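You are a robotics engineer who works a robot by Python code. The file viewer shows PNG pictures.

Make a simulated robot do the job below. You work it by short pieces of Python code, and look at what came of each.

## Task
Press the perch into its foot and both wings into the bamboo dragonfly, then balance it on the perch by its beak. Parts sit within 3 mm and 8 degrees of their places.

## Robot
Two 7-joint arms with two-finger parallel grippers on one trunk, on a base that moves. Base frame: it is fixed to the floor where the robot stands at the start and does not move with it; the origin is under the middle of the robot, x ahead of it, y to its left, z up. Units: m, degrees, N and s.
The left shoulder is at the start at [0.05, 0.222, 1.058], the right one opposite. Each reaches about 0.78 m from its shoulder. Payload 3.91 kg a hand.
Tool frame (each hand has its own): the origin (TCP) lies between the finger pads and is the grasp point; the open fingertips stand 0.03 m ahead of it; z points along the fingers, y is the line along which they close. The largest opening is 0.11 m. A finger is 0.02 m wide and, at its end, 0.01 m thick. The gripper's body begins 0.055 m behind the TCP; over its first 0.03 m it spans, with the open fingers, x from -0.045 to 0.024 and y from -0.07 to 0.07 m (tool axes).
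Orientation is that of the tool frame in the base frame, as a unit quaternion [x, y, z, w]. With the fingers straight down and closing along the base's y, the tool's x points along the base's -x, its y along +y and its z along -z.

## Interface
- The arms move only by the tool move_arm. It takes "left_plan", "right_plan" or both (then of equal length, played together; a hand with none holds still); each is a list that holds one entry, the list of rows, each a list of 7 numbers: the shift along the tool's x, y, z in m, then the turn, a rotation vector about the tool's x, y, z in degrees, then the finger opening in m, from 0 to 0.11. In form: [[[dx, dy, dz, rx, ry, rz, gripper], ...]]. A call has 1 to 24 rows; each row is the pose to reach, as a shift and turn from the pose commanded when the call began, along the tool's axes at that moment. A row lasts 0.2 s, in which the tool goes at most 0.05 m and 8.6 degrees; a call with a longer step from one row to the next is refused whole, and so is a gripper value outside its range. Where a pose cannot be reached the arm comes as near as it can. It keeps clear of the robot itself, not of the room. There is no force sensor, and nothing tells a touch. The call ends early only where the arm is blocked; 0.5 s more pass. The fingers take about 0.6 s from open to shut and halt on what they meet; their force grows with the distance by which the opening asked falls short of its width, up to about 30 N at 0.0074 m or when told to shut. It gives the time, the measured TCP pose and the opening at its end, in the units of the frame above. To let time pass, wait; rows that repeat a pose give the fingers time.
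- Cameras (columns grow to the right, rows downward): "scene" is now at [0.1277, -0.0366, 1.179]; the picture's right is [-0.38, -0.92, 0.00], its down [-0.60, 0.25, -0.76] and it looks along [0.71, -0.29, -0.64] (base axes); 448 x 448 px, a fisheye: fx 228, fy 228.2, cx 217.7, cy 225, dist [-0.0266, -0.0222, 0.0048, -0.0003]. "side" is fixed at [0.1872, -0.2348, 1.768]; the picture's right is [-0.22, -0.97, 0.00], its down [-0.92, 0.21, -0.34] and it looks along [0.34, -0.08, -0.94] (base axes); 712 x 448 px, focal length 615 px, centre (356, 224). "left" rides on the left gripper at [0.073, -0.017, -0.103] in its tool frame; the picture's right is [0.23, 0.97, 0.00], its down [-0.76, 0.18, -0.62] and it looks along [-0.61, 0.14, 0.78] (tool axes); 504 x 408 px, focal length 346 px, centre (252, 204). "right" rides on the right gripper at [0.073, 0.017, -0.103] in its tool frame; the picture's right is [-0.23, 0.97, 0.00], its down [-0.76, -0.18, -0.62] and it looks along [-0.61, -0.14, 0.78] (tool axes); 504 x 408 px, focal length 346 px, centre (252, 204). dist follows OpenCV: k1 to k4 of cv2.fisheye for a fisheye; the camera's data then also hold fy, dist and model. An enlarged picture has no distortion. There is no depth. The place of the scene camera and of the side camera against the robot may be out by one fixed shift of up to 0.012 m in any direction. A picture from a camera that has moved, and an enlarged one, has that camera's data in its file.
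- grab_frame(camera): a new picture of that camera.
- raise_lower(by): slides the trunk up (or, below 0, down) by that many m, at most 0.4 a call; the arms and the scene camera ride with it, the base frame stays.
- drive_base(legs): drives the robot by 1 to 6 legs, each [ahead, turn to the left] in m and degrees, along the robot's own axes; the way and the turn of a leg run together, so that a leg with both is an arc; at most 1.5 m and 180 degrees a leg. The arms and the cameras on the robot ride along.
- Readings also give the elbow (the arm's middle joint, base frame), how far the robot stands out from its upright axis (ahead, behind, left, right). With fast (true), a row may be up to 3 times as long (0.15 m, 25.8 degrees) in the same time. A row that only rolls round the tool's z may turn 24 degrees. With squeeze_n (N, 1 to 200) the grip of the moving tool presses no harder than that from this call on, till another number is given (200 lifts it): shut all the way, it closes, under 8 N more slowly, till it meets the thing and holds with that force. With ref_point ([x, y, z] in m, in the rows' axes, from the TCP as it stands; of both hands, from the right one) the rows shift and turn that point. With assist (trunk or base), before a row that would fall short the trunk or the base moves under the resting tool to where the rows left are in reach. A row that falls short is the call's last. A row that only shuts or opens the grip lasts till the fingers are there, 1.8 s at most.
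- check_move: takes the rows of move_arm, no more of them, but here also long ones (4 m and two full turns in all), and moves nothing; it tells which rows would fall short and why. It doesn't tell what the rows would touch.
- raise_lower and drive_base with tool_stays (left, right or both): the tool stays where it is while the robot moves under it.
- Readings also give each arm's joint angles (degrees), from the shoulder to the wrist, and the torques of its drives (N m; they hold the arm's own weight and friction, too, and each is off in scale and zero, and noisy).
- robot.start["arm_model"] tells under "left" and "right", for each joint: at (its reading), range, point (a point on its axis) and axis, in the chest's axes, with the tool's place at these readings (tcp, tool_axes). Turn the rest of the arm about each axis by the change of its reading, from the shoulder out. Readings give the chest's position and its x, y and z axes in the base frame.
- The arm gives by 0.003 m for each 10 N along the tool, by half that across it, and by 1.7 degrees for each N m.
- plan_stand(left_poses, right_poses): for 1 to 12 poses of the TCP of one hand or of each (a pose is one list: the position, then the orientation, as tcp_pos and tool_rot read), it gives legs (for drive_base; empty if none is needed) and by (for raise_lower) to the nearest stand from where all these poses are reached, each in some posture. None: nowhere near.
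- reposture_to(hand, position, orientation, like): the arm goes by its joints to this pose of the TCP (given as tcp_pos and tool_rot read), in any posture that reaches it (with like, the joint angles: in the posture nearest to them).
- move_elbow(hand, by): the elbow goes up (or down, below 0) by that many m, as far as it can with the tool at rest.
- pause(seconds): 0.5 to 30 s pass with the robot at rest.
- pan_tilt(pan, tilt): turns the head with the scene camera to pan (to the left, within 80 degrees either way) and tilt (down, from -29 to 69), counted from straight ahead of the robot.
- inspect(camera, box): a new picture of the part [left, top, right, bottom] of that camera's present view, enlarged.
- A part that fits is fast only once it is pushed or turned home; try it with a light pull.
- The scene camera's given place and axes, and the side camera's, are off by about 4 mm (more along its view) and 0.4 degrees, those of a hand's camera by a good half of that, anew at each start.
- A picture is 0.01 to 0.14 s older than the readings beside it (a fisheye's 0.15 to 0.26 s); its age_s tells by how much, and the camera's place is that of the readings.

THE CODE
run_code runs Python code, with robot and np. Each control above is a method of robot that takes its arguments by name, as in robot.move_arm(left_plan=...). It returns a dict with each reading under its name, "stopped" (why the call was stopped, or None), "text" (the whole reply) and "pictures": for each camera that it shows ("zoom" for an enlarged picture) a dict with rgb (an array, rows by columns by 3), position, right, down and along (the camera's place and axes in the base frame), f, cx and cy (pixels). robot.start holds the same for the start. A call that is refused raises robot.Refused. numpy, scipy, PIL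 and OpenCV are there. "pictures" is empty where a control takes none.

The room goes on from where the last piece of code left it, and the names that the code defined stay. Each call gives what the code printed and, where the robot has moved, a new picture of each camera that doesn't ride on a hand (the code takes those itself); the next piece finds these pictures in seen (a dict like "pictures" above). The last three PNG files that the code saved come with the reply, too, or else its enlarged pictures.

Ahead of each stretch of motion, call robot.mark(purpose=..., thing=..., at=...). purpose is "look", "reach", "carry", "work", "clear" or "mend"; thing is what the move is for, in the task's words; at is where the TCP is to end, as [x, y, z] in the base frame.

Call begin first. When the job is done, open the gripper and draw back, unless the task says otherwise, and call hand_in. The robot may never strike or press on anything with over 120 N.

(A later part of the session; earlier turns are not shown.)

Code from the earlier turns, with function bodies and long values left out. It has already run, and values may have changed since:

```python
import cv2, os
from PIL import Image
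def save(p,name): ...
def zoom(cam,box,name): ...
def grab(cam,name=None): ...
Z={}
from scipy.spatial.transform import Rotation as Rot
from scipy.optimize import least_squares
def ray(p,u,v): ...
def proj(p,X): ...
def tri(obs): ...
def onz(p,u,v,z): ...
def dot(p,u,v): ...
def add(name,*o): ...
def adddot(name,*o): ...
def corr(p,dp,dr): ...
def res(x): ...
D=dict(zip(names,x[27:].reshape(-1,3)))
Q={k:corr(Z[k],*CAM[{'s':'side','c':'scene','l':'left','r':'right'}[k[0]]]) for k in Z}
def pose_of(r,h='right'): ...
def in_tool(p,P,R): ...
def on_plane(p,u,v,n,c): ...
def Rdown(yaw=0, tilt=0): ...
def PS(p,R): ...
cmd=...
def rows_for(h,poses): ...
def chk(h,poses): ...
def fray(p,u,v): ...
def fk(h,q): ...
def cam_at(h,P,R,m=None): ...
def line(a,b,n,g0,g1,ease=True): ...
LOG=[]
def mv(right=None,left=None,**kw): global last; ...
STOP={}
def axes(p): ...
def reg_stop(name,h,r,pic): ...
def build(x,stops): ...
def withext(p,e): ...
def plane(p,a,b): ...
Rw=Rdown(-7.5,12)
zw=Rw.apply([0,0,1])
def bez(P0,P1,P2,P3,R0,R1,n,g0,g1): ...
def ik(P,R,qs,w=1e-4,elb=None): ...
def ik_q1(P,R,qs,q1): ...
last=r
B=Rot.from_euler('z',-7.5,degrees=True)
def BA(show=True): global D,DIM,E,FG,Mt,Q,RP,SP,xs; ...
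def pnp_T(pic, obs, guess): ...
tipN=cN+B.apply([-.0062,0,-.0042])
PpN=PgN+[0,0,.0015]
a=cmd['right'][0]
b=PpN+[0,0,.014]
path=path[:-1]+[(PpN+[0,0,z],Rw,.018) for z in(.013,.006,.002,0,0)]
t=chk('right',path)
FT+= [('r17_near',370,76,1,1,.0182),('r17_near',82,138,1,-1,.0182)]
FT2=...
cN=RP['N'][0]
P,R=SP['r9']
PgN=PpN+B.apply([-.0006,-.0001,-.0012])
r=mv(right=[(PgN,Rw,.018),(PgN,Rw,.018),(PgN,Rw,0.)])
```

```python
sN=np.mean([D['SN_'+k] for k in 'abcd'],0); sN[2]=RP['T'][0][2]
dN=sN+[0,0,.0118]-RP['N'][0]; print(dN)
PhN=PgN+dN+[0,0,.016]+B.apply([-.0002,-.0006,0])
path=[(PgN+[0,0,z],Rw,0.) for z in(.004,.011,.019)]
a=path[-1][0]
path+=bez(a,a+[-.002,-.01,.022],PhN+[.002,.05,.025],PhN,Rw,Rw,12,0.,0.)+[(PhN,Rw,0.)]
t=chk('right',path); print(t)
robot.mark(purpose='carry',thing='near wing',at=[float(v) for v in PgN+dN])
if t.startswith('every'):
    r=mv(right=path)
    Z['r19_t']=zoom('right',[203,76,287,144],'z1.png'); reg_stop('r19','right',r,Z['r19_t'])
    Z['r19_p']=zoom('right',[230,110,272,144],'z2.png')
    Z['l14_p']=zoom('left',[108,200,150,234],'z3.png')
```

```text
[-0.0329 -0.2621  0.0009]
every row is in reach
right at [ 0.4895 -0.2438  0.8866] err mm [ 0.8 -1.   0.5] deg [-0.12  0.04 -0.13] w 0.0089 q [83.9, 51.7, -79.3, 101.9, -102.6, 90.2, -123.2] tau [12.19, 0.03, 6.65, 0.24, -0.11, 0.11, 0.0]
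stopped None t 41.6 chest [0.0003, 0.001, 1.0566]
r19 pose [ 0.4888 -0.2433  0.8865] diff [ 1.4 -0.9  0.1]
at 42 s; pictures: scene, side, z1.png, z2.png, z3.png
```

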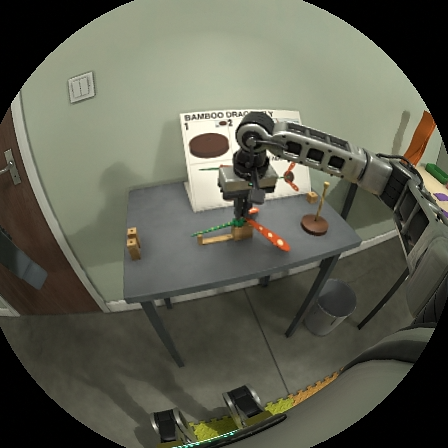

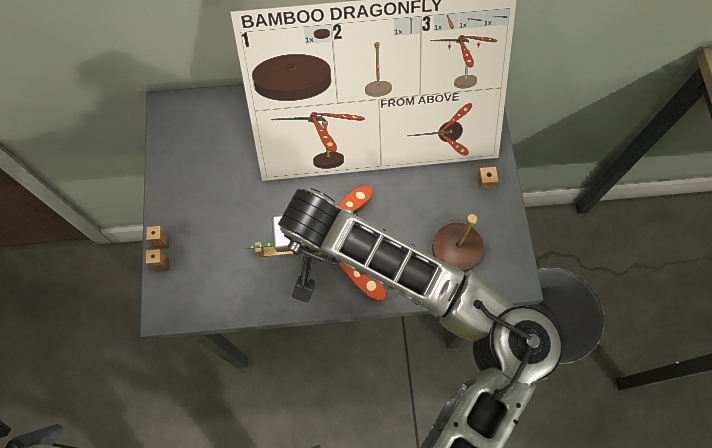

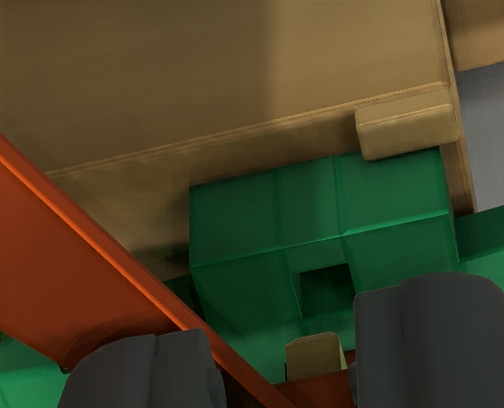

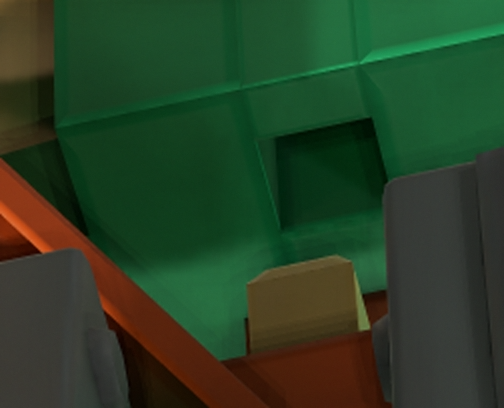

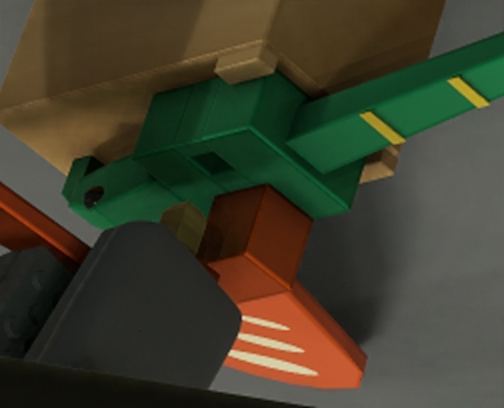

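```python
def loc(e0,obs,sp=.0007,sr=.15,piv=None):
    piv=RP['T'][0] if piv is None else piv
    def ext(x):
        R=Rot.from_rotvec(x[3:]); q=dict(e0); q['position']=piv+R.apply(e0['position']-piv)+x[:3]
        for k in('right','down','along'): q[k]=R.apply(e0[k])
        return q
    def f(x):
        e=ext(x); return np.r_[np.concatenate([(proj(withext(Z[k],e),D[n])-[u,v])*2077/Z[k]['f'] for k,n,u,v in obs])/1.2,x[:3]/sp,x[3:]/np.radians(sr)]
    s=least_squares(f,np.zeros(6),x_scale=1e-3); print('loc res',(s.fun[:-6]*1.2).round(1).tolist(),(s.x[:3]*1000).round(2))
    return ext(s.x)
cT,RT=RP['T']
def kit(X): return (RT.inv().apply(X-cT)*1000).round(2)
er=loc(cam_at('right',*STOP['r19'][1:],Mt['right']),[('r19_p','SN_a',258,141),('r19_p','SN_b',372,118),('r19_p','SN_d',282,230),('r19_t','T_fn',190,269),('r19_t','T_rn',453,211),('r19_t','T_fnb',190,186)])
el=loc(E['l5'],[('l14_p',n,u,v) for n,u,v in[('T_fn',131,156),('T_rn',248,127),('T_rf',350,210),('SN_a',190,158),('SN_b',213,152),('SN_c',232,169),('SN_d',209,175)]])
for nm,a,b in[('pa',(248,285),(162,211)),('pb',(352,263),(186,206))]:
    X,e=tri([(withext(Z['r19_p'],er),*a),(withext(Z['l14_p'],el),*b)]); print(nm,kit(X),e)
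for k in 'abcd': print(k,kit(D['SN_'+k]))
for z in(7.8,8.3,8.8): print(z,kit(onz(withext(Z['r19_p'],er),248,285,cT[2]+z/1000)),kit(onz(withext(Z['r19_p'],er),352,263,cT[2]+z/1000)))
```

```text
loc res [0.7, 1.0, 0.5, 0.2, 0.8, 1.1, 1.1, -3.0, -2.8, -0.9, -0.3, 1.6] [ 0.39 -0.49 -0.89]
loc res [-0.0, 0.4, 0.2, -0.3, -0.2, 0.1, -0.9, -0.5, -0.2, -0.4, 1.0, 0.3, 0.2, 0.4] [ 0.06  0.06 -0.  ]
pa [-8.   -3.67  9.06] [0.0, 0.0]
pb [-7.91  0.42  9.05] [0.0, 0.0]
a [-7.49 -2.91 -0.17]
b [-7.73  1.75  0.15]
c [-3.36  1.78  0.3 ]
d [-3.11 -2.9   0.05]
7.8 [-6.99 -3.83  7.83] [-7.01  0.29  7.84]
8.3 [-7.38 -3.76  8.33] [-7.41  0.34  8.34]
8.8 [-7.78 -3.69  8.83] [-7.8   0.4   8.84]
at 42 s; pictures: none, as the robot has not moved
```

```python
P3=PhN+B.apply([.0002,.0012,-.0069])
r=mv(right=[(PhN+B.apply([.0002,.001,-.0035]),Rw,0.),(P3,Rw,0.),(P3,Rw,0.)])
Z['r20_t']=zoom('right',[203,86,287,154],'z1.png'); reg_stop('r20','right',r,Z['r20_t'])
Z['r20_p']=zoom('right',[230,110,272,144],'z2.png')
Z['l15_p']=zoom('left',[108,200,150,234],'z3.png')
```

```text
right at [ 0.4887 -0.2411  0.8797] err mm [-0.4  0.5  0.5] deg [-0.12  0.04 -0.13] w 0.0089 q [83.3, 51.3, -79.6, 101.8, -103.2, 89.5, -122.9] tau [11.34, 0.09, 6.62, 0.18, -0.23, -0.03, -0.02]
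stopped None t 42.3 chest [0.0003, 0.001, 1.0566]
r20 pose [ 0.4887 -0.2411  0.8805] diff [-0.1 -0.1 -1.5]
at 42 s; pictures: scene, side, z1.png, z2.png, z3.png
```

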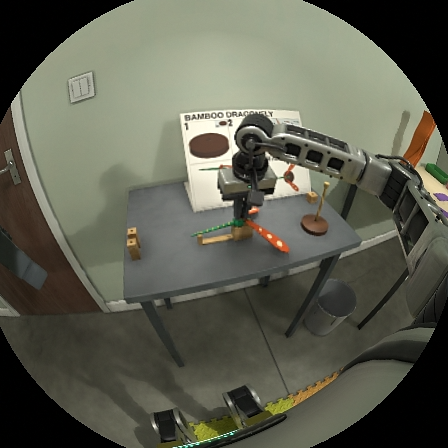

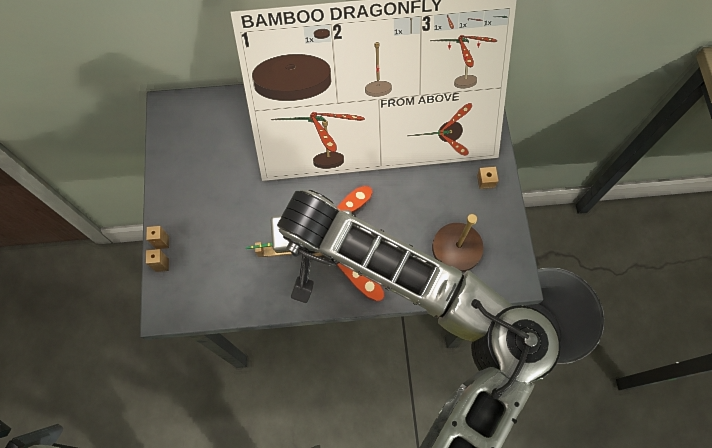

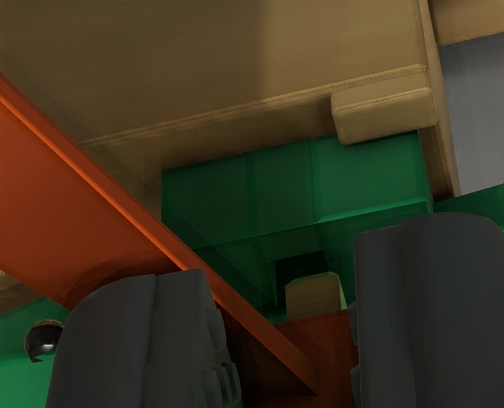

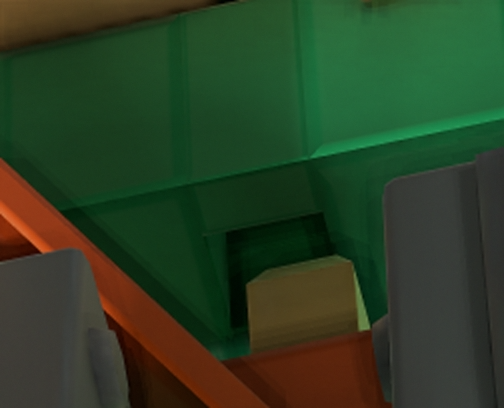

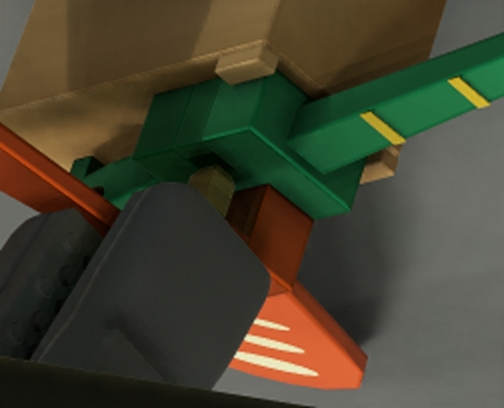

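```python
er=loc(cam_at('right',*STOP['r20'][1:],Mt['right']),[('r20_p','SN_a',203,235),('r20_p','SN_b',324,212),('r20_t','T_rn',431,200),('r20_t','T_fnb',162,171)])
for nm,a,b in[('pa',(248,285),(189,178)),('pb',(352,263),(213,169))]:
    X,e=tri([(withext(Z['r20_p'],er),*a),(withext(Z['l15_p'],el),*b)]); print(nm,kit(X),e)
for z in(1.5,2,2.5,3): 
    X=onz(withext(Z['r20_p'],er),248,285,cT[2]+z/1000); print(z,kit(X),kit(onz(withext(Z['r20_p'],er),352,263,cT[2]+z/1000)),proj(withext(Z['l15_p'],el),X))
for c,r_ in LOG[-14:]: print(c['right'][0],((np.array(r_['right_tcp_pos'])-c['right'][0])*1000).round(1),r_['right_joint angles'])
```

```text
loc res [2.6, 1.4, 0.0, 0.7, -3.4, -2.5, 0.9, 0.6] [ 1.07 -0.62 -0.48]
pa [-7.61 -1.39  3.62] [0.2, 0.2]
pb [-7.44  2.62  3.13] [0.0, 0.0]
1.5 [-6.18 -1.69  1.53] [-6.21  2.45  1.53] [198.0734 170.601 ]
2 [-6.57 -1.62  2.03] [-6.6   2.51  2.04] [195.4735 171.9039]
2.5 [-6.97 -1.55  2.53] [-7.    2.56  2.54] [192.8681 173.2097]
3 [-7.36 -1.48  3.03] [-7.39  2.61  3.04] [190.2572 174.5183]
[0.5676 0.0124 0.891 ] [-0.9  0.8 -0.8] [88.0, 0.3, -81.6, 55.5, -106.9, 90.4, -118.3]
[0.5674 0.0133 0.8713] [0.4 0.5 0.9] [86.2, 0.6, -82.6, 56.1, -107.8, 88.5, -117.6]
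[0.5677 0.0136 0.8696] [-0.4 -1.1  0.6] [86.0, 0.6, -82.7, 56.0, -107.8, 88.3, -117.6]
[ 0.5062 -0.2441  0.8866] [-0.5  0.1 -0.2] [83.8, 49.3, -78.9, 97.2, -102.8, 90.0, -125.7]
[ 0.5061 -0.2458  0.8804] [-0.5 -0.9 -0.5] [83.2, 49.5, -79.1, 97.0, -103.3, 89.3, -126.0]
[ 0.5054 -0.2451  0.8792] [-0.3  0.6 -0.4] [83.1, 49.6, -79.2, 97.2, -103.4, 89.2, -125.8]
[ 0.5054 -0.2451  0.8664] [ 0.4 -0.2  5.1] [82.0, 49.7, -79.5, 97.3, -104.2, 87.9, -125.7]
[ 0.5054 -0.2451  0.8752] [-1.   1.1 -1.4] [82.6, 49.4, -79.3, 97.2, -103.8, 88.8, -125.6]
[ 0.5054 -0.2451  0.8705] [-0.6 -0.2  0.3] [82.1, 49.6, -79.4, 97.3, -104.1, 88.1, -125.7]
[ 0.5054 -0.2451  0.8925] [-0.2 -0.6  0. ] [84.2, 49.6, -78.2, 97.4, -102.4, 90.8, -125.9]
[0.5225 0.0198 0.8704] [-1.1 -0.2 -0.4] [85.6, 5.0, -83.7, 71.1, -107.6, 90.8, -107.2]
[0.5219 0.0198 0.8692] [ 0.2  0.6 -0.7] [85.5, 5.0, -83.8, 71.3, -107.6, 90.7, -107.0]
[ 0.4887 -0.2428  0.8861] [ 0.8 -1.   0.5] [83.9, 51.7, -79.3, 101.9, -102.6, 90.2, -123.2]
[ 0.4891 -0.2416  0.8792] [-0.4  0.5  0.5] [83.3, 51.3, -79.6, 101.8, -103.2, 89.5, -122.9]
at 42 s; pictures: none, as the robot has not moved
```

```python
P4=P3+B.apply([-.0001,-.001,-.0014])
r=mv(right=[(P4+[0,0,.0006],Rw,0.),(P4,Rw,0.),(P4,Rw,0.)])
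Z['r21_t']=zoom('right',[203,86,287,154],'z1.png'); reg_stop('r21','right',r,Z['r21_t'])
Z['r21_p']=zoom('right',[230,110,272,144],'z2.png')
Z['l16_p']=zoom('left',[108,200,150,234],'z3.png')
```

```text
right at [ 0.488  -0.2427  0.8779] err mm [-0.9 -0.1  0.1] deg [-0.12  0.04 -0.13] w 0.0089 q [83.0, 51.6, -79.7, 101.9, -103.4, 89.2, -123.0] tau [11.56, 0.86, 6.85, 0.27, -0.16, 0.02, -0.01]
stopped None t 43.0 chest [0.0003, 0.001, 1.0566]
r21 pose [ 0.4882 -0.2429  0.8774] diff [-0.4  0.4  0.9]
at 43 s; pictures: scene, side, z1.png, z2.png, z3.png
```

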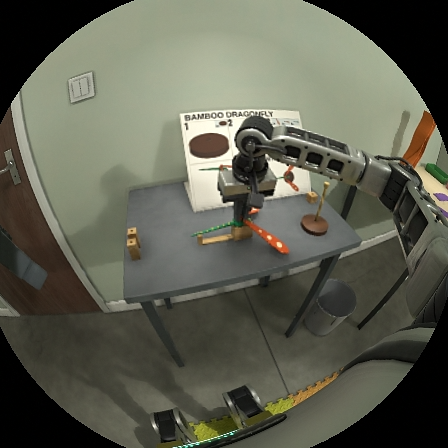

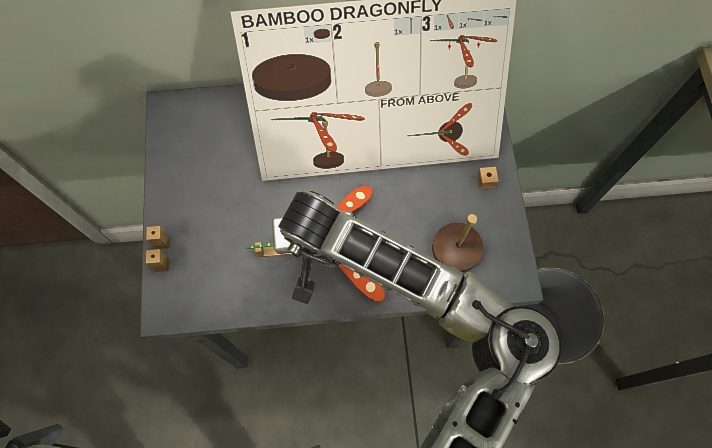

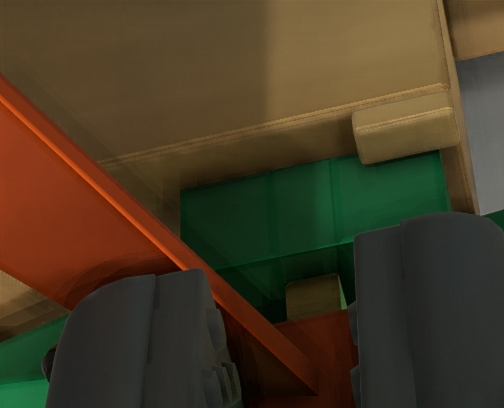

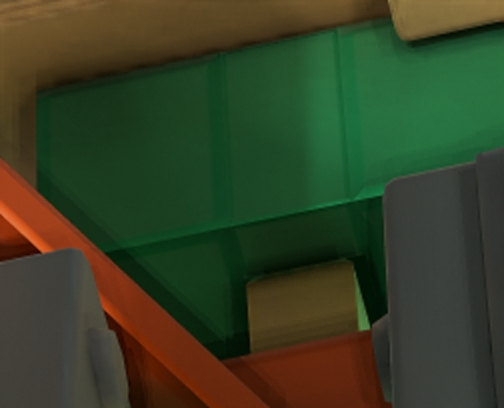

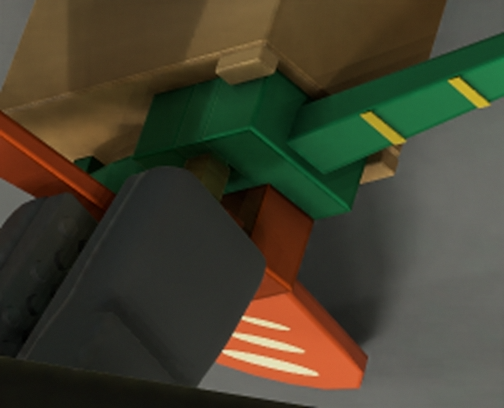

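```python
def shift(k0,k1,box):
    x0,y0,x1,y1=box
    def g(k): 
        a=cv2.GaussianBlur(Z[k]['rgb'].astype(np.float32),(0,0),1.5); return np.dstack([cv2.Sobel(a.mean(2),cv2.CV_32F,1,0),cv2.Sobel(a.mean(2),cv2.CV_32F,0,1),cv2.Sobel(a[...,1]-a[...,0],cv2.CV_32F,0,1)])
    m=cv2.matchTemplate(g(k1),g(k0)[y0:y1,x0:x1],cv2.TM_CCORR_NORMED); j,i=np.unravel_index(m.argmax(),m.shape)
    def sub(a,b,c): return (a-c)/(2*(a-2*b+c))
    return np.array([i+sub(*m[j,i-1:i+2])-x0,j+sub(*m[j-1:j+2,i])-y0]),m.max()
for a,b in(('l14_p','l15_p'),('l15_p','l16_p')):
    print('finger',shift(a,b,(90,212,200,280) if a=='l14_p' else (115,172,235,240)),'bg',shift(a,b,(205,30,300,100)))
print('right',shift('r19_t','r20_t',(345,85,470,175)),shift('r20_t','r21_t',(320,70,450,160)))
er2=loc(cam_at('right',*STOP['r21'][1:],Mt['right']),[('r21_p','SN_a',242,277),('r21_p','SN_b',364,254),('r21_t','T_fnb',181,190)])
for z in(.5,1,1.5,2): 
    X=onz(withext(Z['r21_p'],er2),248,285,cT[2]+z/1000); Y=onz(withext(Z['r21_p'],er2),352,263,cT[2]+z/1000); print(z,kit(X),kit(Y),proj(withext(Z['l15_p'],el),X),proj(withext(Z['l15_p'],el),Y))
ims=[]
for k in('l14_p','l15_p','l16_p'):
    a=Z[k]['rgb'][130:250,150:260].astype(float); a=np.clip((a/110)**.7*255,0,255).astype(np.uint8); ims.append(cv2.resize(a,None,fx=4,fy=4,interpolation=cv2.INTER_CUBIC))
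Image.fromarray(np.hstack(ims)).save('z1.png')
```

```text
finger (array([301.2647, -93.6959]), np.float32(0.46393102)) bg (array([0.7302, 0.2429]), np.float32(0.9768676))
finger (array([ -4.7828, -15.7138]), np.float32(0.5927053)) bg (array([0.1613, 0.0522]), np.float32(0.9875758))
right (array([-23.7104, -16.0064]), np.float32(0.9041954)) (array([21.0567, 19.7744]), np.float32(0.950961))
loc res [1.7, 0.2, -1.0, -0.4, -0.7, 0.4] [0.78 0.12 0.51]
0.5 [-7.66 -2.8   0.53] [-7.68  1.31  0.54] [186.5773 160.3992] [209.6624 154.3941]
1 [-8.05 -2.73  1.04] [-8.07  1.37  1.04] [183.9746 161.6912] [206.9866 155.7067]
1.5 [-8.45 -2.66  1.54] [-8.47  1.42  1.54] [181.3664 162.9858] [204.3051 157.0221]
2 [-8.84 -2.59  2.04] [-8.86  1.47  2.05] [178.7526 164.2833] [201.6179 158.3402]
at 43 s; pictures: z1.png
```

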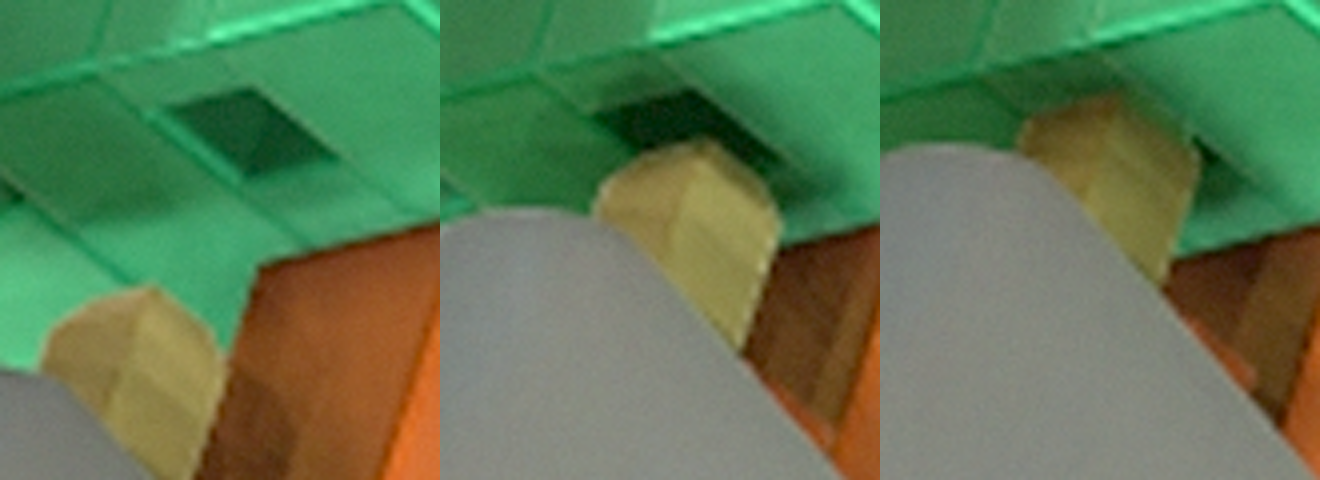

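```python
P5=P4+B.apply([.00045,0,0])
robot.mark(purpose='work',thing='near wing',at=[float(v) for v in P5-[0,0,.0085]])
r=mv(right=[(P5-[0,0,z],Rw,0.) for z in(.0006,.002,.004,.0065,.009,.011,.0128,.0128)])
Z['r22_t']=zoom('right',[203,96,287,164],'z1.png')
Z['r22_p']=zoom('right',[150,70,350,232],'z2.png')
Z['l17_p']=zoom('left',[108,195,150,229],'z3.png')
```

```text
right at [ 0.4885 -0.2419  0.8693] err mm [-0.8  0.8  4.3] deg [-0.04 -0.42 -0.11] w 0.0089 q [82.0, 51.8, -80.0, 102.0, -104.4, 87.8, -122.9] tau [7.77, 0.32, 3.98, 0.19, -0.02, -0.15, 0.01]
stopped None t 44.7 chest [0.0, -0.0006, 1.0569]
at 45 s; pictures: scene, side, z1.png, z2.png, z3.png
```

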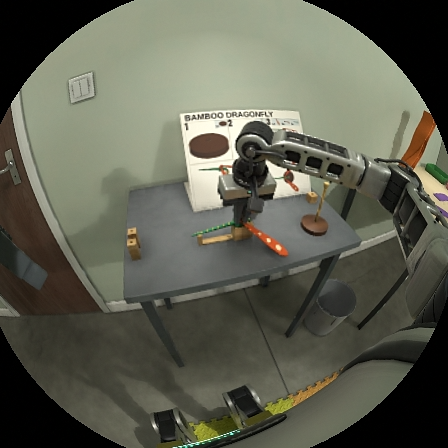

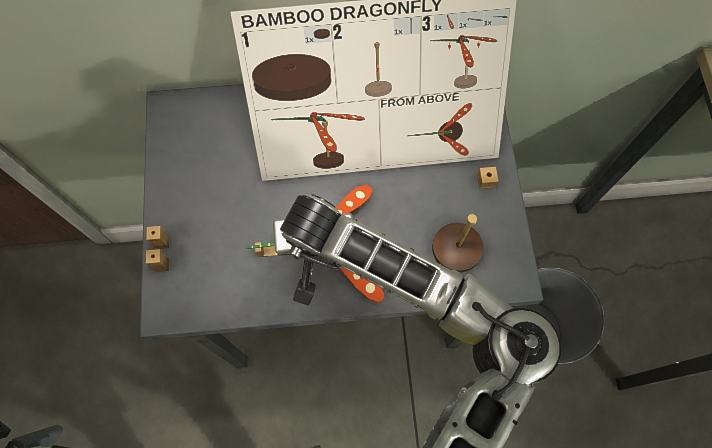

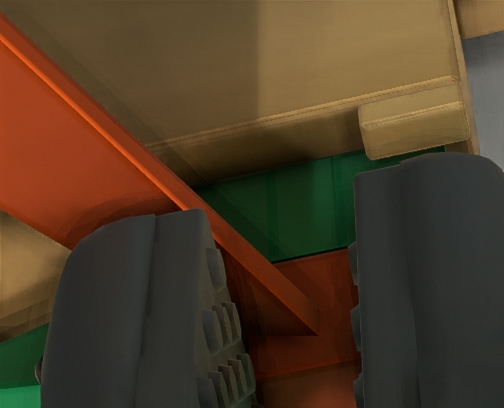

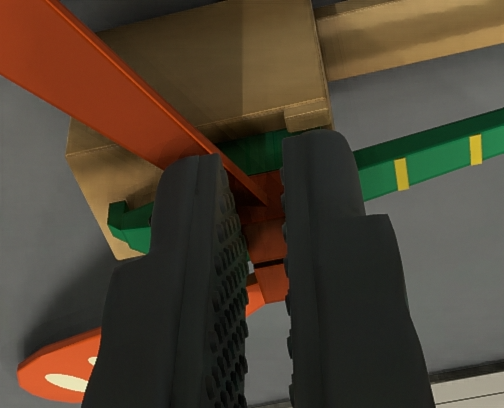

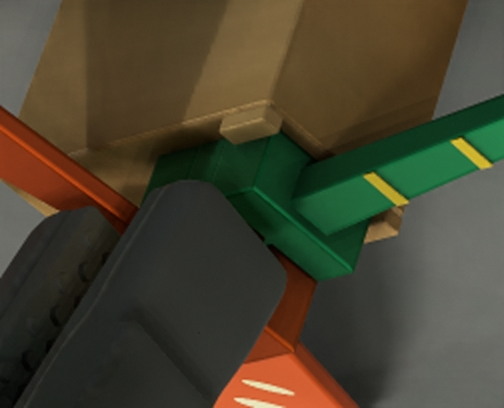

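```python
r=mv(right=[(P5-[0,0,z],Rw,0.) for z in(.0158,.0158,.0115,.0075,.0048,.0048)])
Z['r23_t']=zoom('right',[203,96,287,164],'z1.png')
Z['r23_p']=zoom('right',[150,70,350,232],'z2.png')
Z['l18_p']=zoom('left',[108,195,150,229],'z3.png')
```

```text
right at [ 0.4896 -0.2422  0.8737] err mm [0.3 0.5 0.7] deg [-0.11  0.15 -0.13] w 0.0089 q [82.4, 51.5, -79.8, 101.7, -103.9, 88.7, -123.0] tau [12.15, 0.81, 6.95, 0.52, -0.15, 0.03, -0.09]
stopped None t 46.0 chest [0.0, -0.0008, 1.0573]
at 46 s; pictures: scene, side, z1.png, z2.png, z3.png
```

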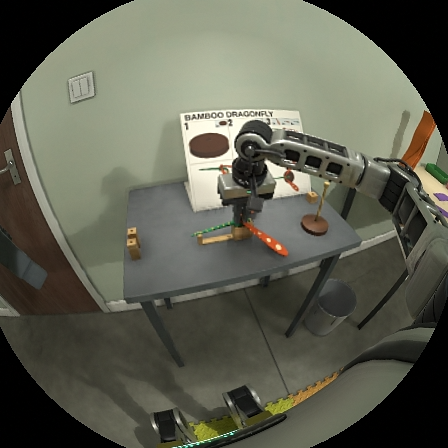

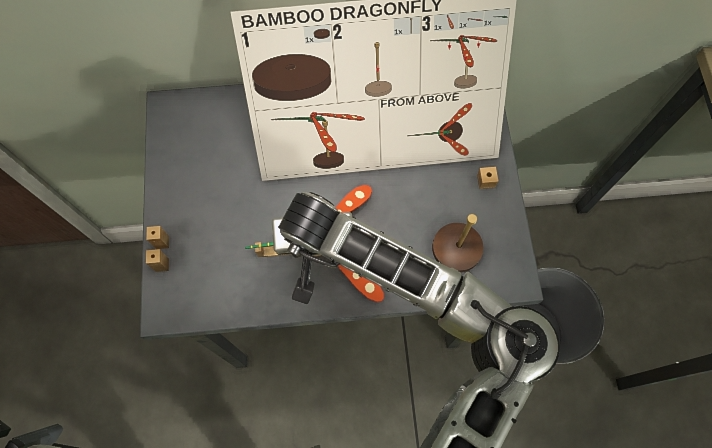

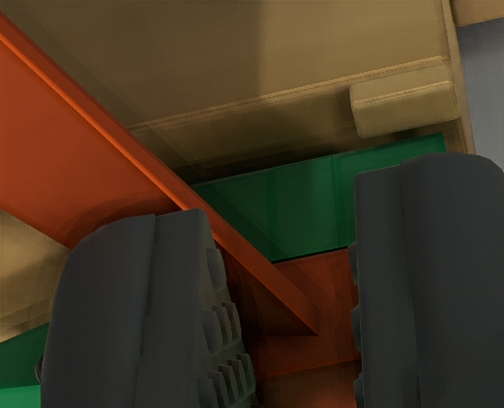

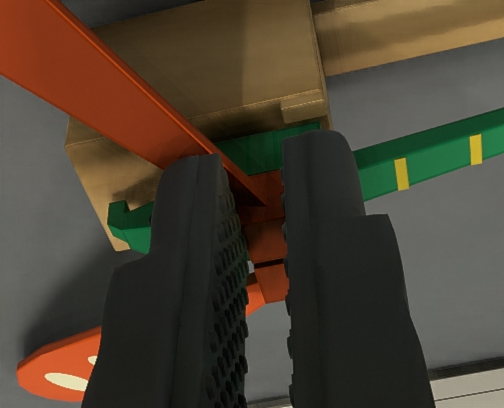

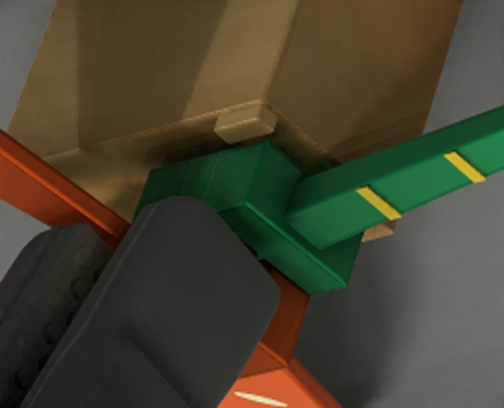

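```python
reg_stop('r23','right',last,Z['r23_t'])
Z['r23_b']=zoom('right',[180,138,222,172],'z1.png')
def up(k,box,s,gain=1.0):
    x0,y0,x1,y1=box; a=np.clip(Z[k]['rgb'][y0:y1,x0:x1].astype(float)*gain,0,255).astype(np.uint8)
    return cv2.resize(a,None,fx=s,fy=s,interpolation=cv2.INTER_CUBIC)
Image.fromarray(np.vstack([np.hstack([up('l_b2',(30,140,130,240),4,1.3),up('r_body',(100,240,200,340),4,1.3),up('s_body',(540,145,640,245),4,1.3)]),np.hstack([up('c_head',(225,120,325,220),4,1.3),up('l11_p',(45,195,145,295),4,1.5),up('r13_p',(60,105,160,205),4,1.5)])])).save('z2.png')
Z['c_cap']=zoom('scene',[305,165,345,205],'z3.png')
```

```text
r23 pose [ 0.4896 -0.2423  0.8731] diff [0.1 0.2 1.1]
at 46 s; pictures: z1.png, z2.png, z3.png
```

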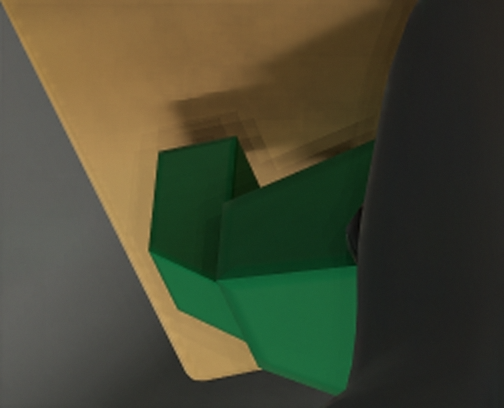

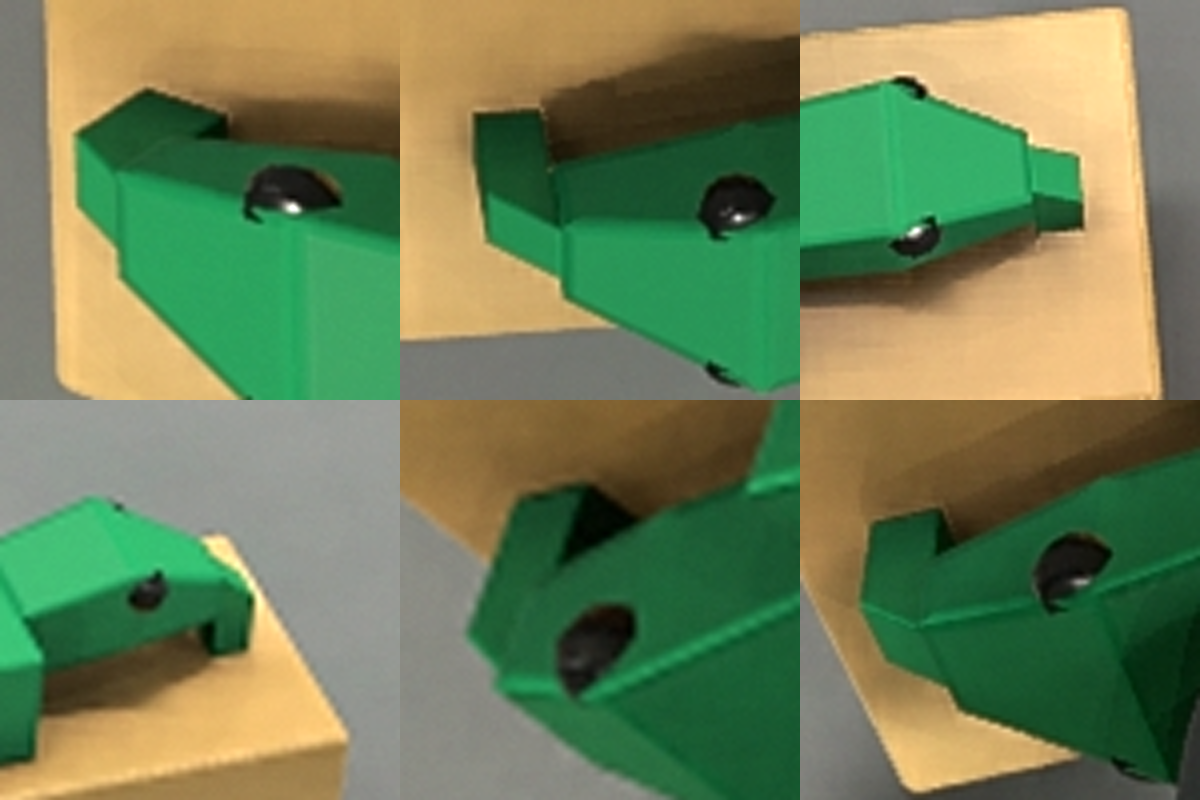

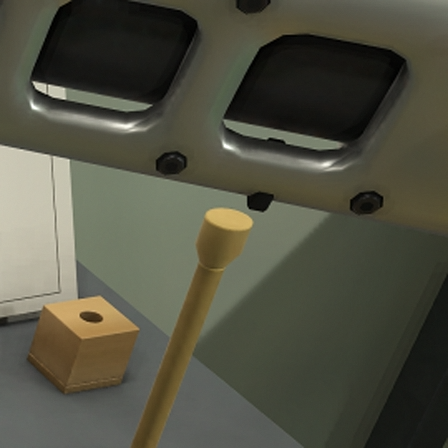

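```python
BK={'nfb':[('l_b2',67.3,162),('r_body',118.3,268.3),('s_body',610.8,202),('c_head',287,182.8)],'nrb':[('l_b2',86.8,168),('r_body',135.3,267.3),('c_head',279,184)],'nft':[('l_b2',49,173.5),('r_body',121.3,288.5),('s_body',610,194)],'fft':[('l_b2',49.5,191.5),('r_body',122,300.5),('s_body',609.5,183.8)]}
for n,o in BK.items():
    X,e=tri([(Q[k],u,v) for k,u,v in o]); D['B_'+n]=X; print(n,kit(X),e)
print('cradle top',kit(D['C_fnt']))
Qc=withext(Z['c_cap'],E['c']); print('holder hole px',proj(Qc,D['H_hole']))
dpx=proj(Qc,D['H_hole'])-[91,317]
cap,e=tri([(Qc,228.5+dpx[0],220+dpx[1]),(Q['s_perch2'],432.5,81)]); print('cap',cap,e,'cap in holder',D['cap'])
# the dragonfly in the tool frame: from the near peg, seated in its slot
Ptool,Rtool=STOP['r21'][1:]
Rcam=axes(er2)*axes(Mt['right']).inv(); Pcam=er2['position']-Rcam.apply(Mt['right']['position'])
Pseat=Pcam+RT.apply([.0005,0,-.0085])
def to_tool(X): return Rcam.inv().apply(X-Pseat)
cam=withext(Z['r23_b'],Mt['right'])
for n,uv in[('nfb',(159,152)),('nrb',(238,136)),('nft',(149,250)),('fft',(178,310))]:
    X=to_tool(D['B_'+n]); print(n,X*1000,proj(cam,X).round(1),uv)
```

```text
nfb [ -1.48 -33.06 -11.23] [0.1, 0.1, 0.1, 0.2]
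nrb [ -1.93 -29.78 -10.71] [0.1, 0.2, 0.3]
nft [ -1.28 -33.1   -5.27] [0.2, 0.1, 0.3]
fft [  1.76 -33.06  -5.02] [0.0, 0.0, 0.0]
cradle top [-13.98 -37.1  -11.51]
holder hole px [ 90.7666 317.6999]
cap [ 0.4528 -0.4713  0.9259] [0.3, 0.3] cap in holder [ 0.5619 -0.5556  0.9232]
nfb [ -5.6337 -32.1953  49.9858] [160.1 154.1] (159, 152)
nrb [ -5.291  -28.9185  49.3726] [231.5 138.7] (238, 136)
nft [ -7.0287 -32.2526  44.1868] [150.9 256.5] (149, 250)
fft [-10.0566 -32.2061  44.5571] [177.6 313.8] (178, 310)
at 46 s; pictures: none, as the robot has not moved
```

```python
beakT=np.array([-.00705,-.0305,.0501]); cap=np.array([.4530,-.4713,.9252])
Pend=cap-Rw.apply(beakT); Phov=Pend+[0,0,.006]
a=cmd['right'][0]
path=bez(a,a+[0,0,.10],Phov+[.012,.045,.045],Phov,Rw,Rw,18,0.,0.)
path=[(a+[0,0,.002],Rw,0.)]+path+[(Phov,Rw,0.)]*2
print([(p[0]+Rw.apply(beakT)-cap).round(3).tolist() for p in path])
t=chk('right',path+[(Pend,Rw,0.),(Pend+[0,0,.07],Rw,.02)]); print(t,Pend)
if t.startswith('every'):
    robot.mark(purpose='carry',thing='bamboo dragonfly',at=[float(v) for v in Pend])
    r=mv(right=path)
    Z['r24_b']=zoom('right',[170,122,233,173],'z1.png'); reg_stop('r24','right',r,Z['r24_b'])
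    Z['r24_p']=zoom('right',[150,70,350,232],'z2.png')
    Z['c_cap2']=zoom('scene',[305,165,345,205],'z3.png')
```

```text
[[0.049, 0.196, -0.098], [0.049, 0.196, -0.094], [0.049, 0.195, -0.085], [0.049, 0.193, -0.074], [0.047, 0.188, -0.061], [0.046, 0.18, -0.046], [0.043, 0.17, -0.032], [0.04, 0.156, -0.019], [0.036, 0.141, -0.007], [0.031, 0.123, 0.003], [0.027, 0.105, 0.012], [0.022, 0.087, 0.017], [0.018, 0.068, 0.021], [0.013, 0.051, 0.023], [0.009, 0.035, 0.022], [0.006, 0.022, 0.019], [0.003, 0.011, 0.014], [0.001, 0.004, 0.01], [0.0, 0.0, 0.006], [0.0, 0.0, 0.006], [0.0, 0.0, 0.006]]
every row is in reach [ 0.4398 -0.4388  0.9727]
right at [ 0.4398 -0.4387  0.9782] err mm [-0.   0.1 -0.5] deg [-0.11  0.15 -0.13] w 0.0089 q [90.4, 76.0, -70.1, 95.6, -93.5, 99.5, -153.8] tau [8.13, 0.02, 6.61, -0.35, -0.1, -0.07, -0.07]
stopped None t 50.3 chest [0.0, -0.0008, 1.0574]
r24 pose [ 0.44   -0.4386  0.9781] diff [-0.4 -0.2  0.1]
at 50 s; pictures: scene, side, z1.png, z2.png, z3.png
```

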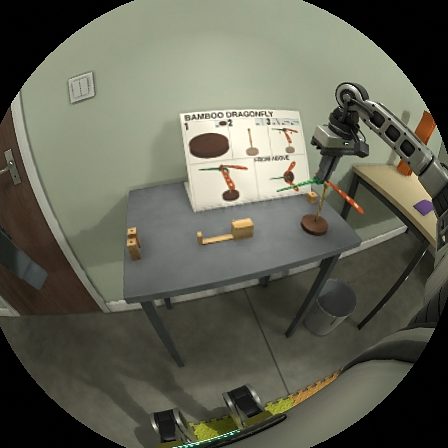

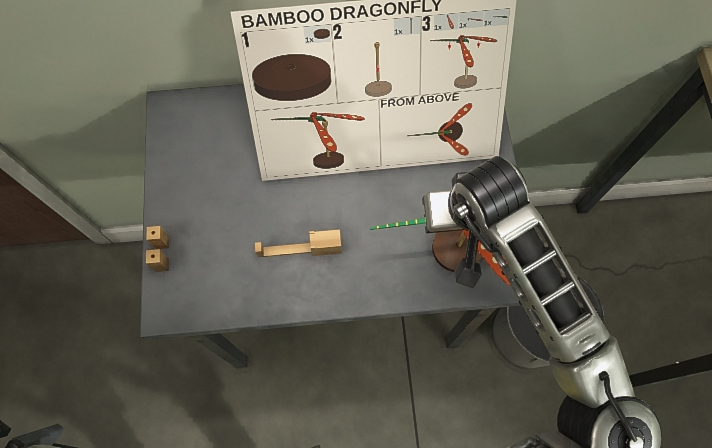

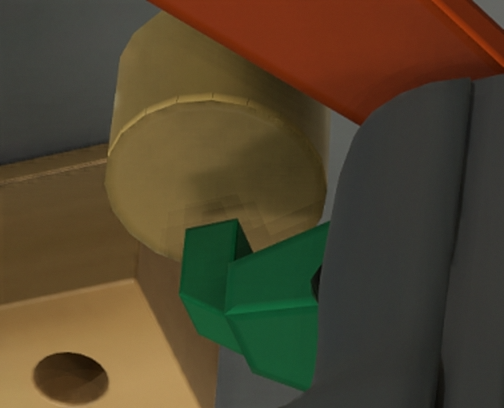

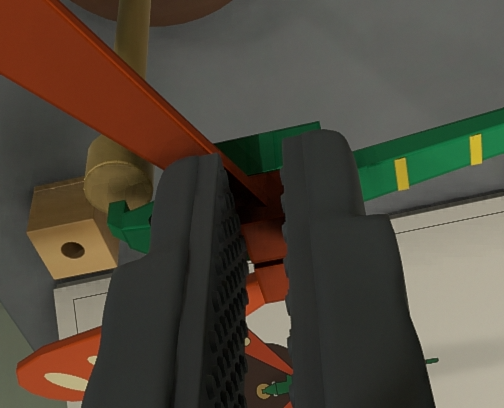

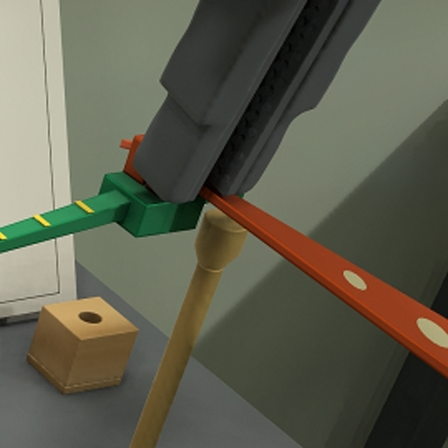

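```python
P,R=STOP['r24'][1:]
e24=cam_at('right',P,R,Mt['right']); cq=withext(Z['r24_b'],e24)
print('holder hole px',proj(cq,D['H_hole']),'seen 71,378')
rim=np.array([(106,175),(108,155),(125,126),(150,108),(180,97),(212,93),(245,98),(277,112),(305,137),(322,165),(327,190),(322,215),(110,205),(125,230),(150,248),(180,260)],float)
def circ(p,pts,z):
    X=np.array([onz(p,u,v,z) for u,v in pts])[:,:2]
    s=least_squares(lambda c:np.linalg.norm(X-c[:2],axis=1)-c[2],np.r_[X.mean(0),.007]); return s.x,np.abs(s.fun).max()
bw=P+R.apply(beakT); print('beak',bw)
for z in(.923,.924,.925,.926,.927):
    c,e=circ(cq,rim,z); print(z,c,round(e*1000,2),'cap-beak',(B.inv().apply(np.r_[c[:2],z]-bw)*1000).round(2),'side',onz(Q['s_perch2'],432.5,81,z))
print('side radius',circ(Q['s_perch2'],[(404.5,81),(461,81),(432.5,54),(432.5,108)],.925))
print('r1 radius',circ(Q['r1_cap'],[(240,281),(335,266),(287,249),(287,299)],.9232))
X,e=tri([(cq,*proj(cq,np.r_[circ(cq,rim,.925)[0][:2],.925])),(Qc,228.5+dpx[0],220+dpx[1]),(Q['s_perch2'],432.5,81)]); print(X,e,(B.inv().apply(X-bw)*1000).round(2))
print('beak px',proj(cq,P+R.apply(to_tool(D['B_nfb']))),'seen 186,229')
```

```text
holder hole px [ 73.8542 385.6395] seen 71,378
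beak [ 0.453  -0.4712  0.9307]
0.923 [ 0.4542 -0.4727  0.0072] 0.2 cap-beak [ 1.41 -1.27 -7.65] side [ 0.454 -0.472  0.923]
0.924 [ 0.4535 -0.4722  0.0071] 0.2 cap-beak [ 0.62 -0.92 -6.65] side [ 0.4537 -0.4717  0.924 ]
0.925 [ 0.4528 -0.4718  0.007 ] 0.2 cap-beak [-0.17 -0.57 -5.65] side [ 0.4533 -0.4714  0.925 ]
0.926 [ 0.452  -0.4713  0.007 ] 0.2 cap-beak [-0.97 -0.23 -4.65] side [ 0.453  -0.4712  0.926 ]
0.927 [ 0.4513 -0.4709  0.0069] 0.19 cap-beak [-1.76  0.12 -3.65] side [ 0.4527 -0.4709  0.927 ]
side radius (array([ 0.4533, -0.4715,  0.007 ]), np.float64(8.016690323722504e-05))
r1 radius (array([ 0.5622, -0.5557,  0.0073]), np.float64(0.00019434486179931328))
[ 0.4527 -0.4714  0.9257] [0.4, 0.2, 0.5] [-0.29 -0.25 -4.92]
beak px [186.7069 230.7323] seen 186,229
at 50 s; pictures: none, as the robot has not moved
```

```python
P6=Phov+B.apply([-.0004,-.0004,-.0043])
r=mv(right=[(Phov+B.apply([-.0003,-.0003,-.0025]),Rw,0.),(P6,Rw,0.),(P6,Rw,0.),(P6,Rw,0.)])
Z['r25_b']=zoom('right',[170,122,233,173],'z1.png'); reg_stop('r25','right',r,Z['r25_b'])
Z['c_cap3']=zoom('scene',[305,165,345,205],'z3.png')
```

```text
right at [ 0.4414 -0.4382  0.9756] err mm [2.  0.9 1.2] deg [-0.12  0.04 -0.13] w 0.0089 q [89.9, 76.3, -70.3, 95.8, -93.6, 98.8, -153.8] tau [8.2, -0.65, 6.63, -0.16, -0.07, -0.02, -0.02]
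stopped None t 51.2 chest [0.0, -0.0008, 1.0574]
r25 pose [ 0.4405 -0.4389  0.9752] diff [1.8 1.4 0.7]
at 51 s; pictures: scene, side, z1.png, z3.png
```

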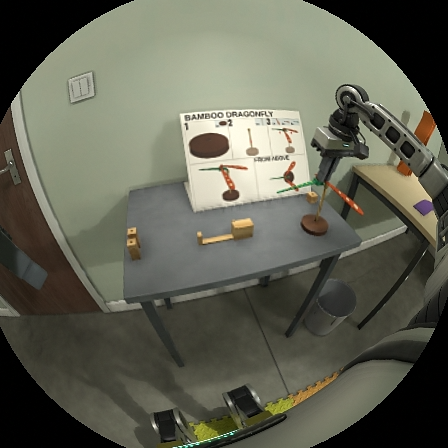

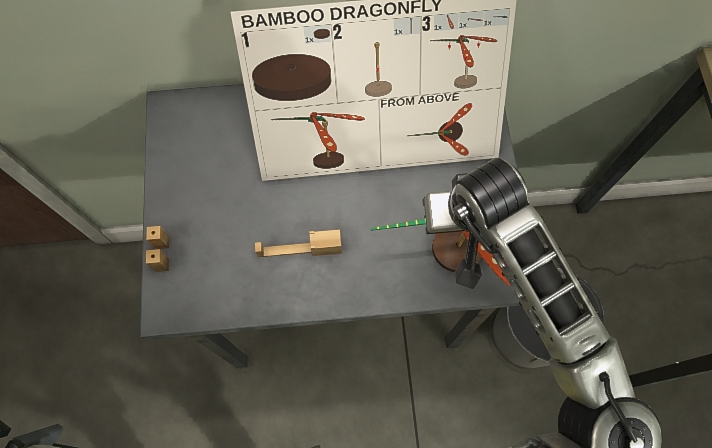

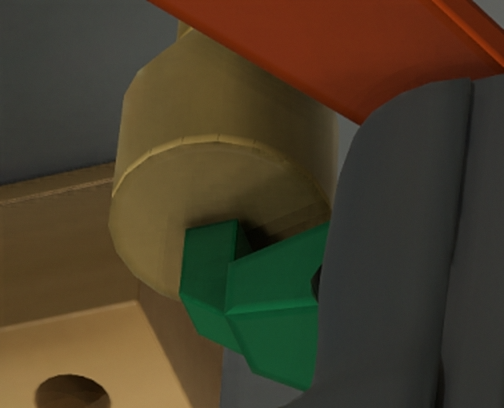

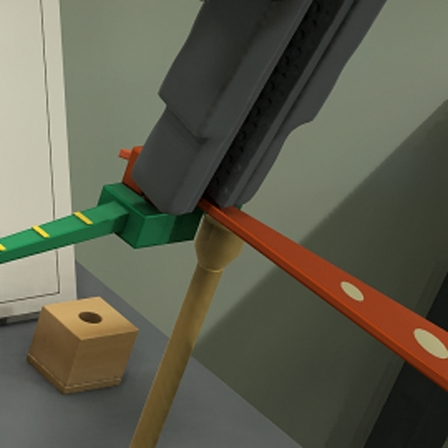

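```python
print(shift('r24_b','r25_b',(120,85,300,135)),shift('c_cap2','c_cap3',(60,175,150,240)))
Image.fromarray(np.hstack([up('c_cap2',(90,150,260,290),4,1.3),up('c_cap3',(90,150,260,290),4,1.3)])).save('z2.png')
rim2=np.array([(109,222),(111,197),(128,168),(153,149),(183,138),(216,134),(249,139),(281,154),(310,180),(327,206),(114,248),(130,273),(155,291),(178,300)],float)
P,R=STOP['r25'][1:]; R=STOP['r24'][2]
cq=withext(Z['r25_b'],cam_at('right',P,R,Mt['right'])); bw=P+R.apply(beakT)
Qs=withext(Z['c_cap3'],E['c'])
o,d=ray(Qs,228.5,220)
for gap in(-.001,0,.001,.002,.003):
    c,e=circ(cq,rim2,bw[2]-gap); capx=np.r_[c[:2],bw[2]-gap]
    Xs=o+d*((capx-o)@d); sh_=Xs-capx
    pts=[proj(Qs,P+sh_+R.apply(to_tool(cT+RT.apply(np.array(s)*[.0105,.0104,.0108])))).round(1).tolist() for s in[(-1,1,-1),(-1,1,0),(1,1,0)]]
    print(gap,'cap-beak',(B.inv().apply(capx-bw)*1000).round(2),'r',round(c[2]*1000,3),pts)
```

```text
(array([ 5.1022, 41.0641]), np.float32(0.918028)) (array([-0.937 , 11.1063]), np.float32(0.972545))
-0.001 cap-beak [-2.27  0.85  1.  ] r 6.899 [[129.9, 252.1], [140.6, 220.5], [99.2, 188.9]]
0 cap-beak [-1.46  0.5   0.  ] r 6.953 [[131.7, 250.6], [142.5, 218.9], [100.9, 187.3]]
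0.001 cap-beak [-0.64  0.14 -1.  ] r 7.006 [[133.5, 249.1], [144.3, 217.4], [102.7, 185.8]]
0.002 cap-beak [ 0.18 -0.21 -2.  ] r 7.059 [[135.3, 247.5], [146.1, 215.8], [104.4, 184.2]]
0.003 cap-beak [ 0.99 -0.56 -3.  ] r 7.112 [[137.1, 246.0], [147.9, 214.2], [106.2, 182.7]]
at 51 s; pictures: z2.png
```

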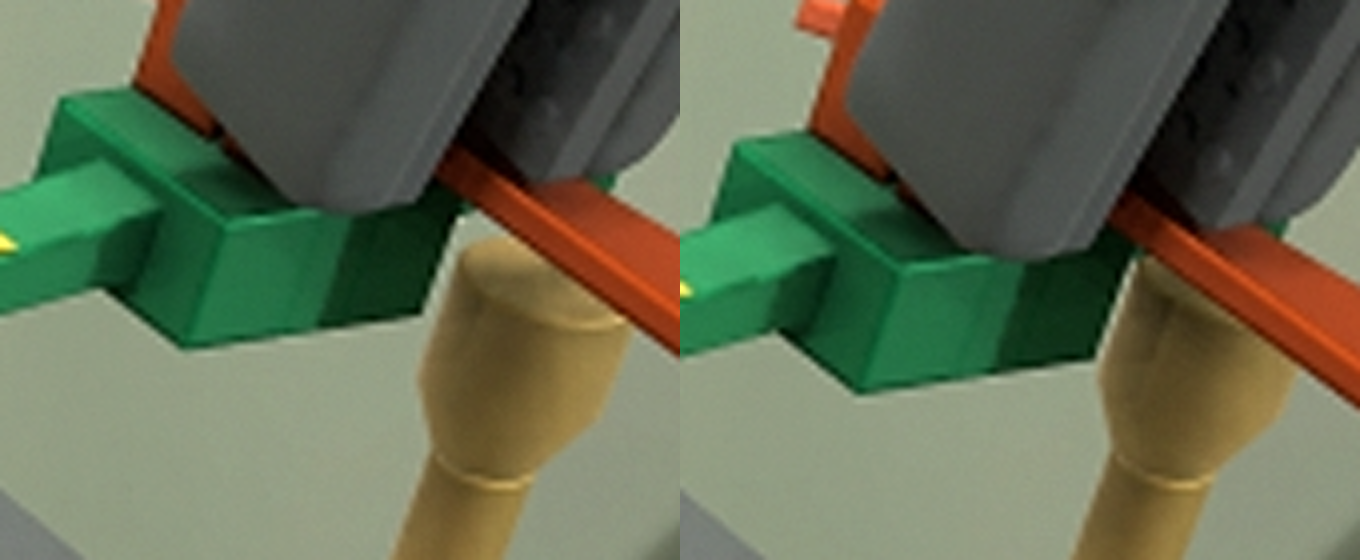

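```python
P7=P6+[0,0,-.0013]
r=mv(right=[(P6+[0,0,-.0007],Rw,0.),(P7,Rw,0.),(P7,Rw,0.),(P7,Rw,0.)])
Z['r26_b']=zoom('right',[170,122,233,173],'z1.png')
Z['c_cap4']=zoom('scene',[305,165,345,205],'z3.png')
print(shift('r25_b','r26_b',(120,125,300,175)),shift('r25_b','r26_b',(175,240,300,350)),shift('c_cap3','c_cap4',(60,186,150,251)))
```

```text
right at [ 0.4391 -0.4396  0.975 ] err mm [-0.3 -0.5  1.9] deg [-0.23  0.05 -0.14] w 0.0089 q [89.7, 76.4, -70.3, 96.1, -93.8, 98.5, -153.8] tau [7.16, -0.41, 5.57, -0.4, -0.05, 0.28, 0.08]
stopped None t 52.1 chest [0.0, -0.0006, 1.0575]
(array([-6.0623,  7.1156]), np.float32(0.9699881)) (array([-0.3836,  1.3382]), np.float32(0.9716215)) (array([0.2851, 4.5183]), np.float32(0.9746145))
at 52 s; pictures: scene, side, z1.png, z3.png
```

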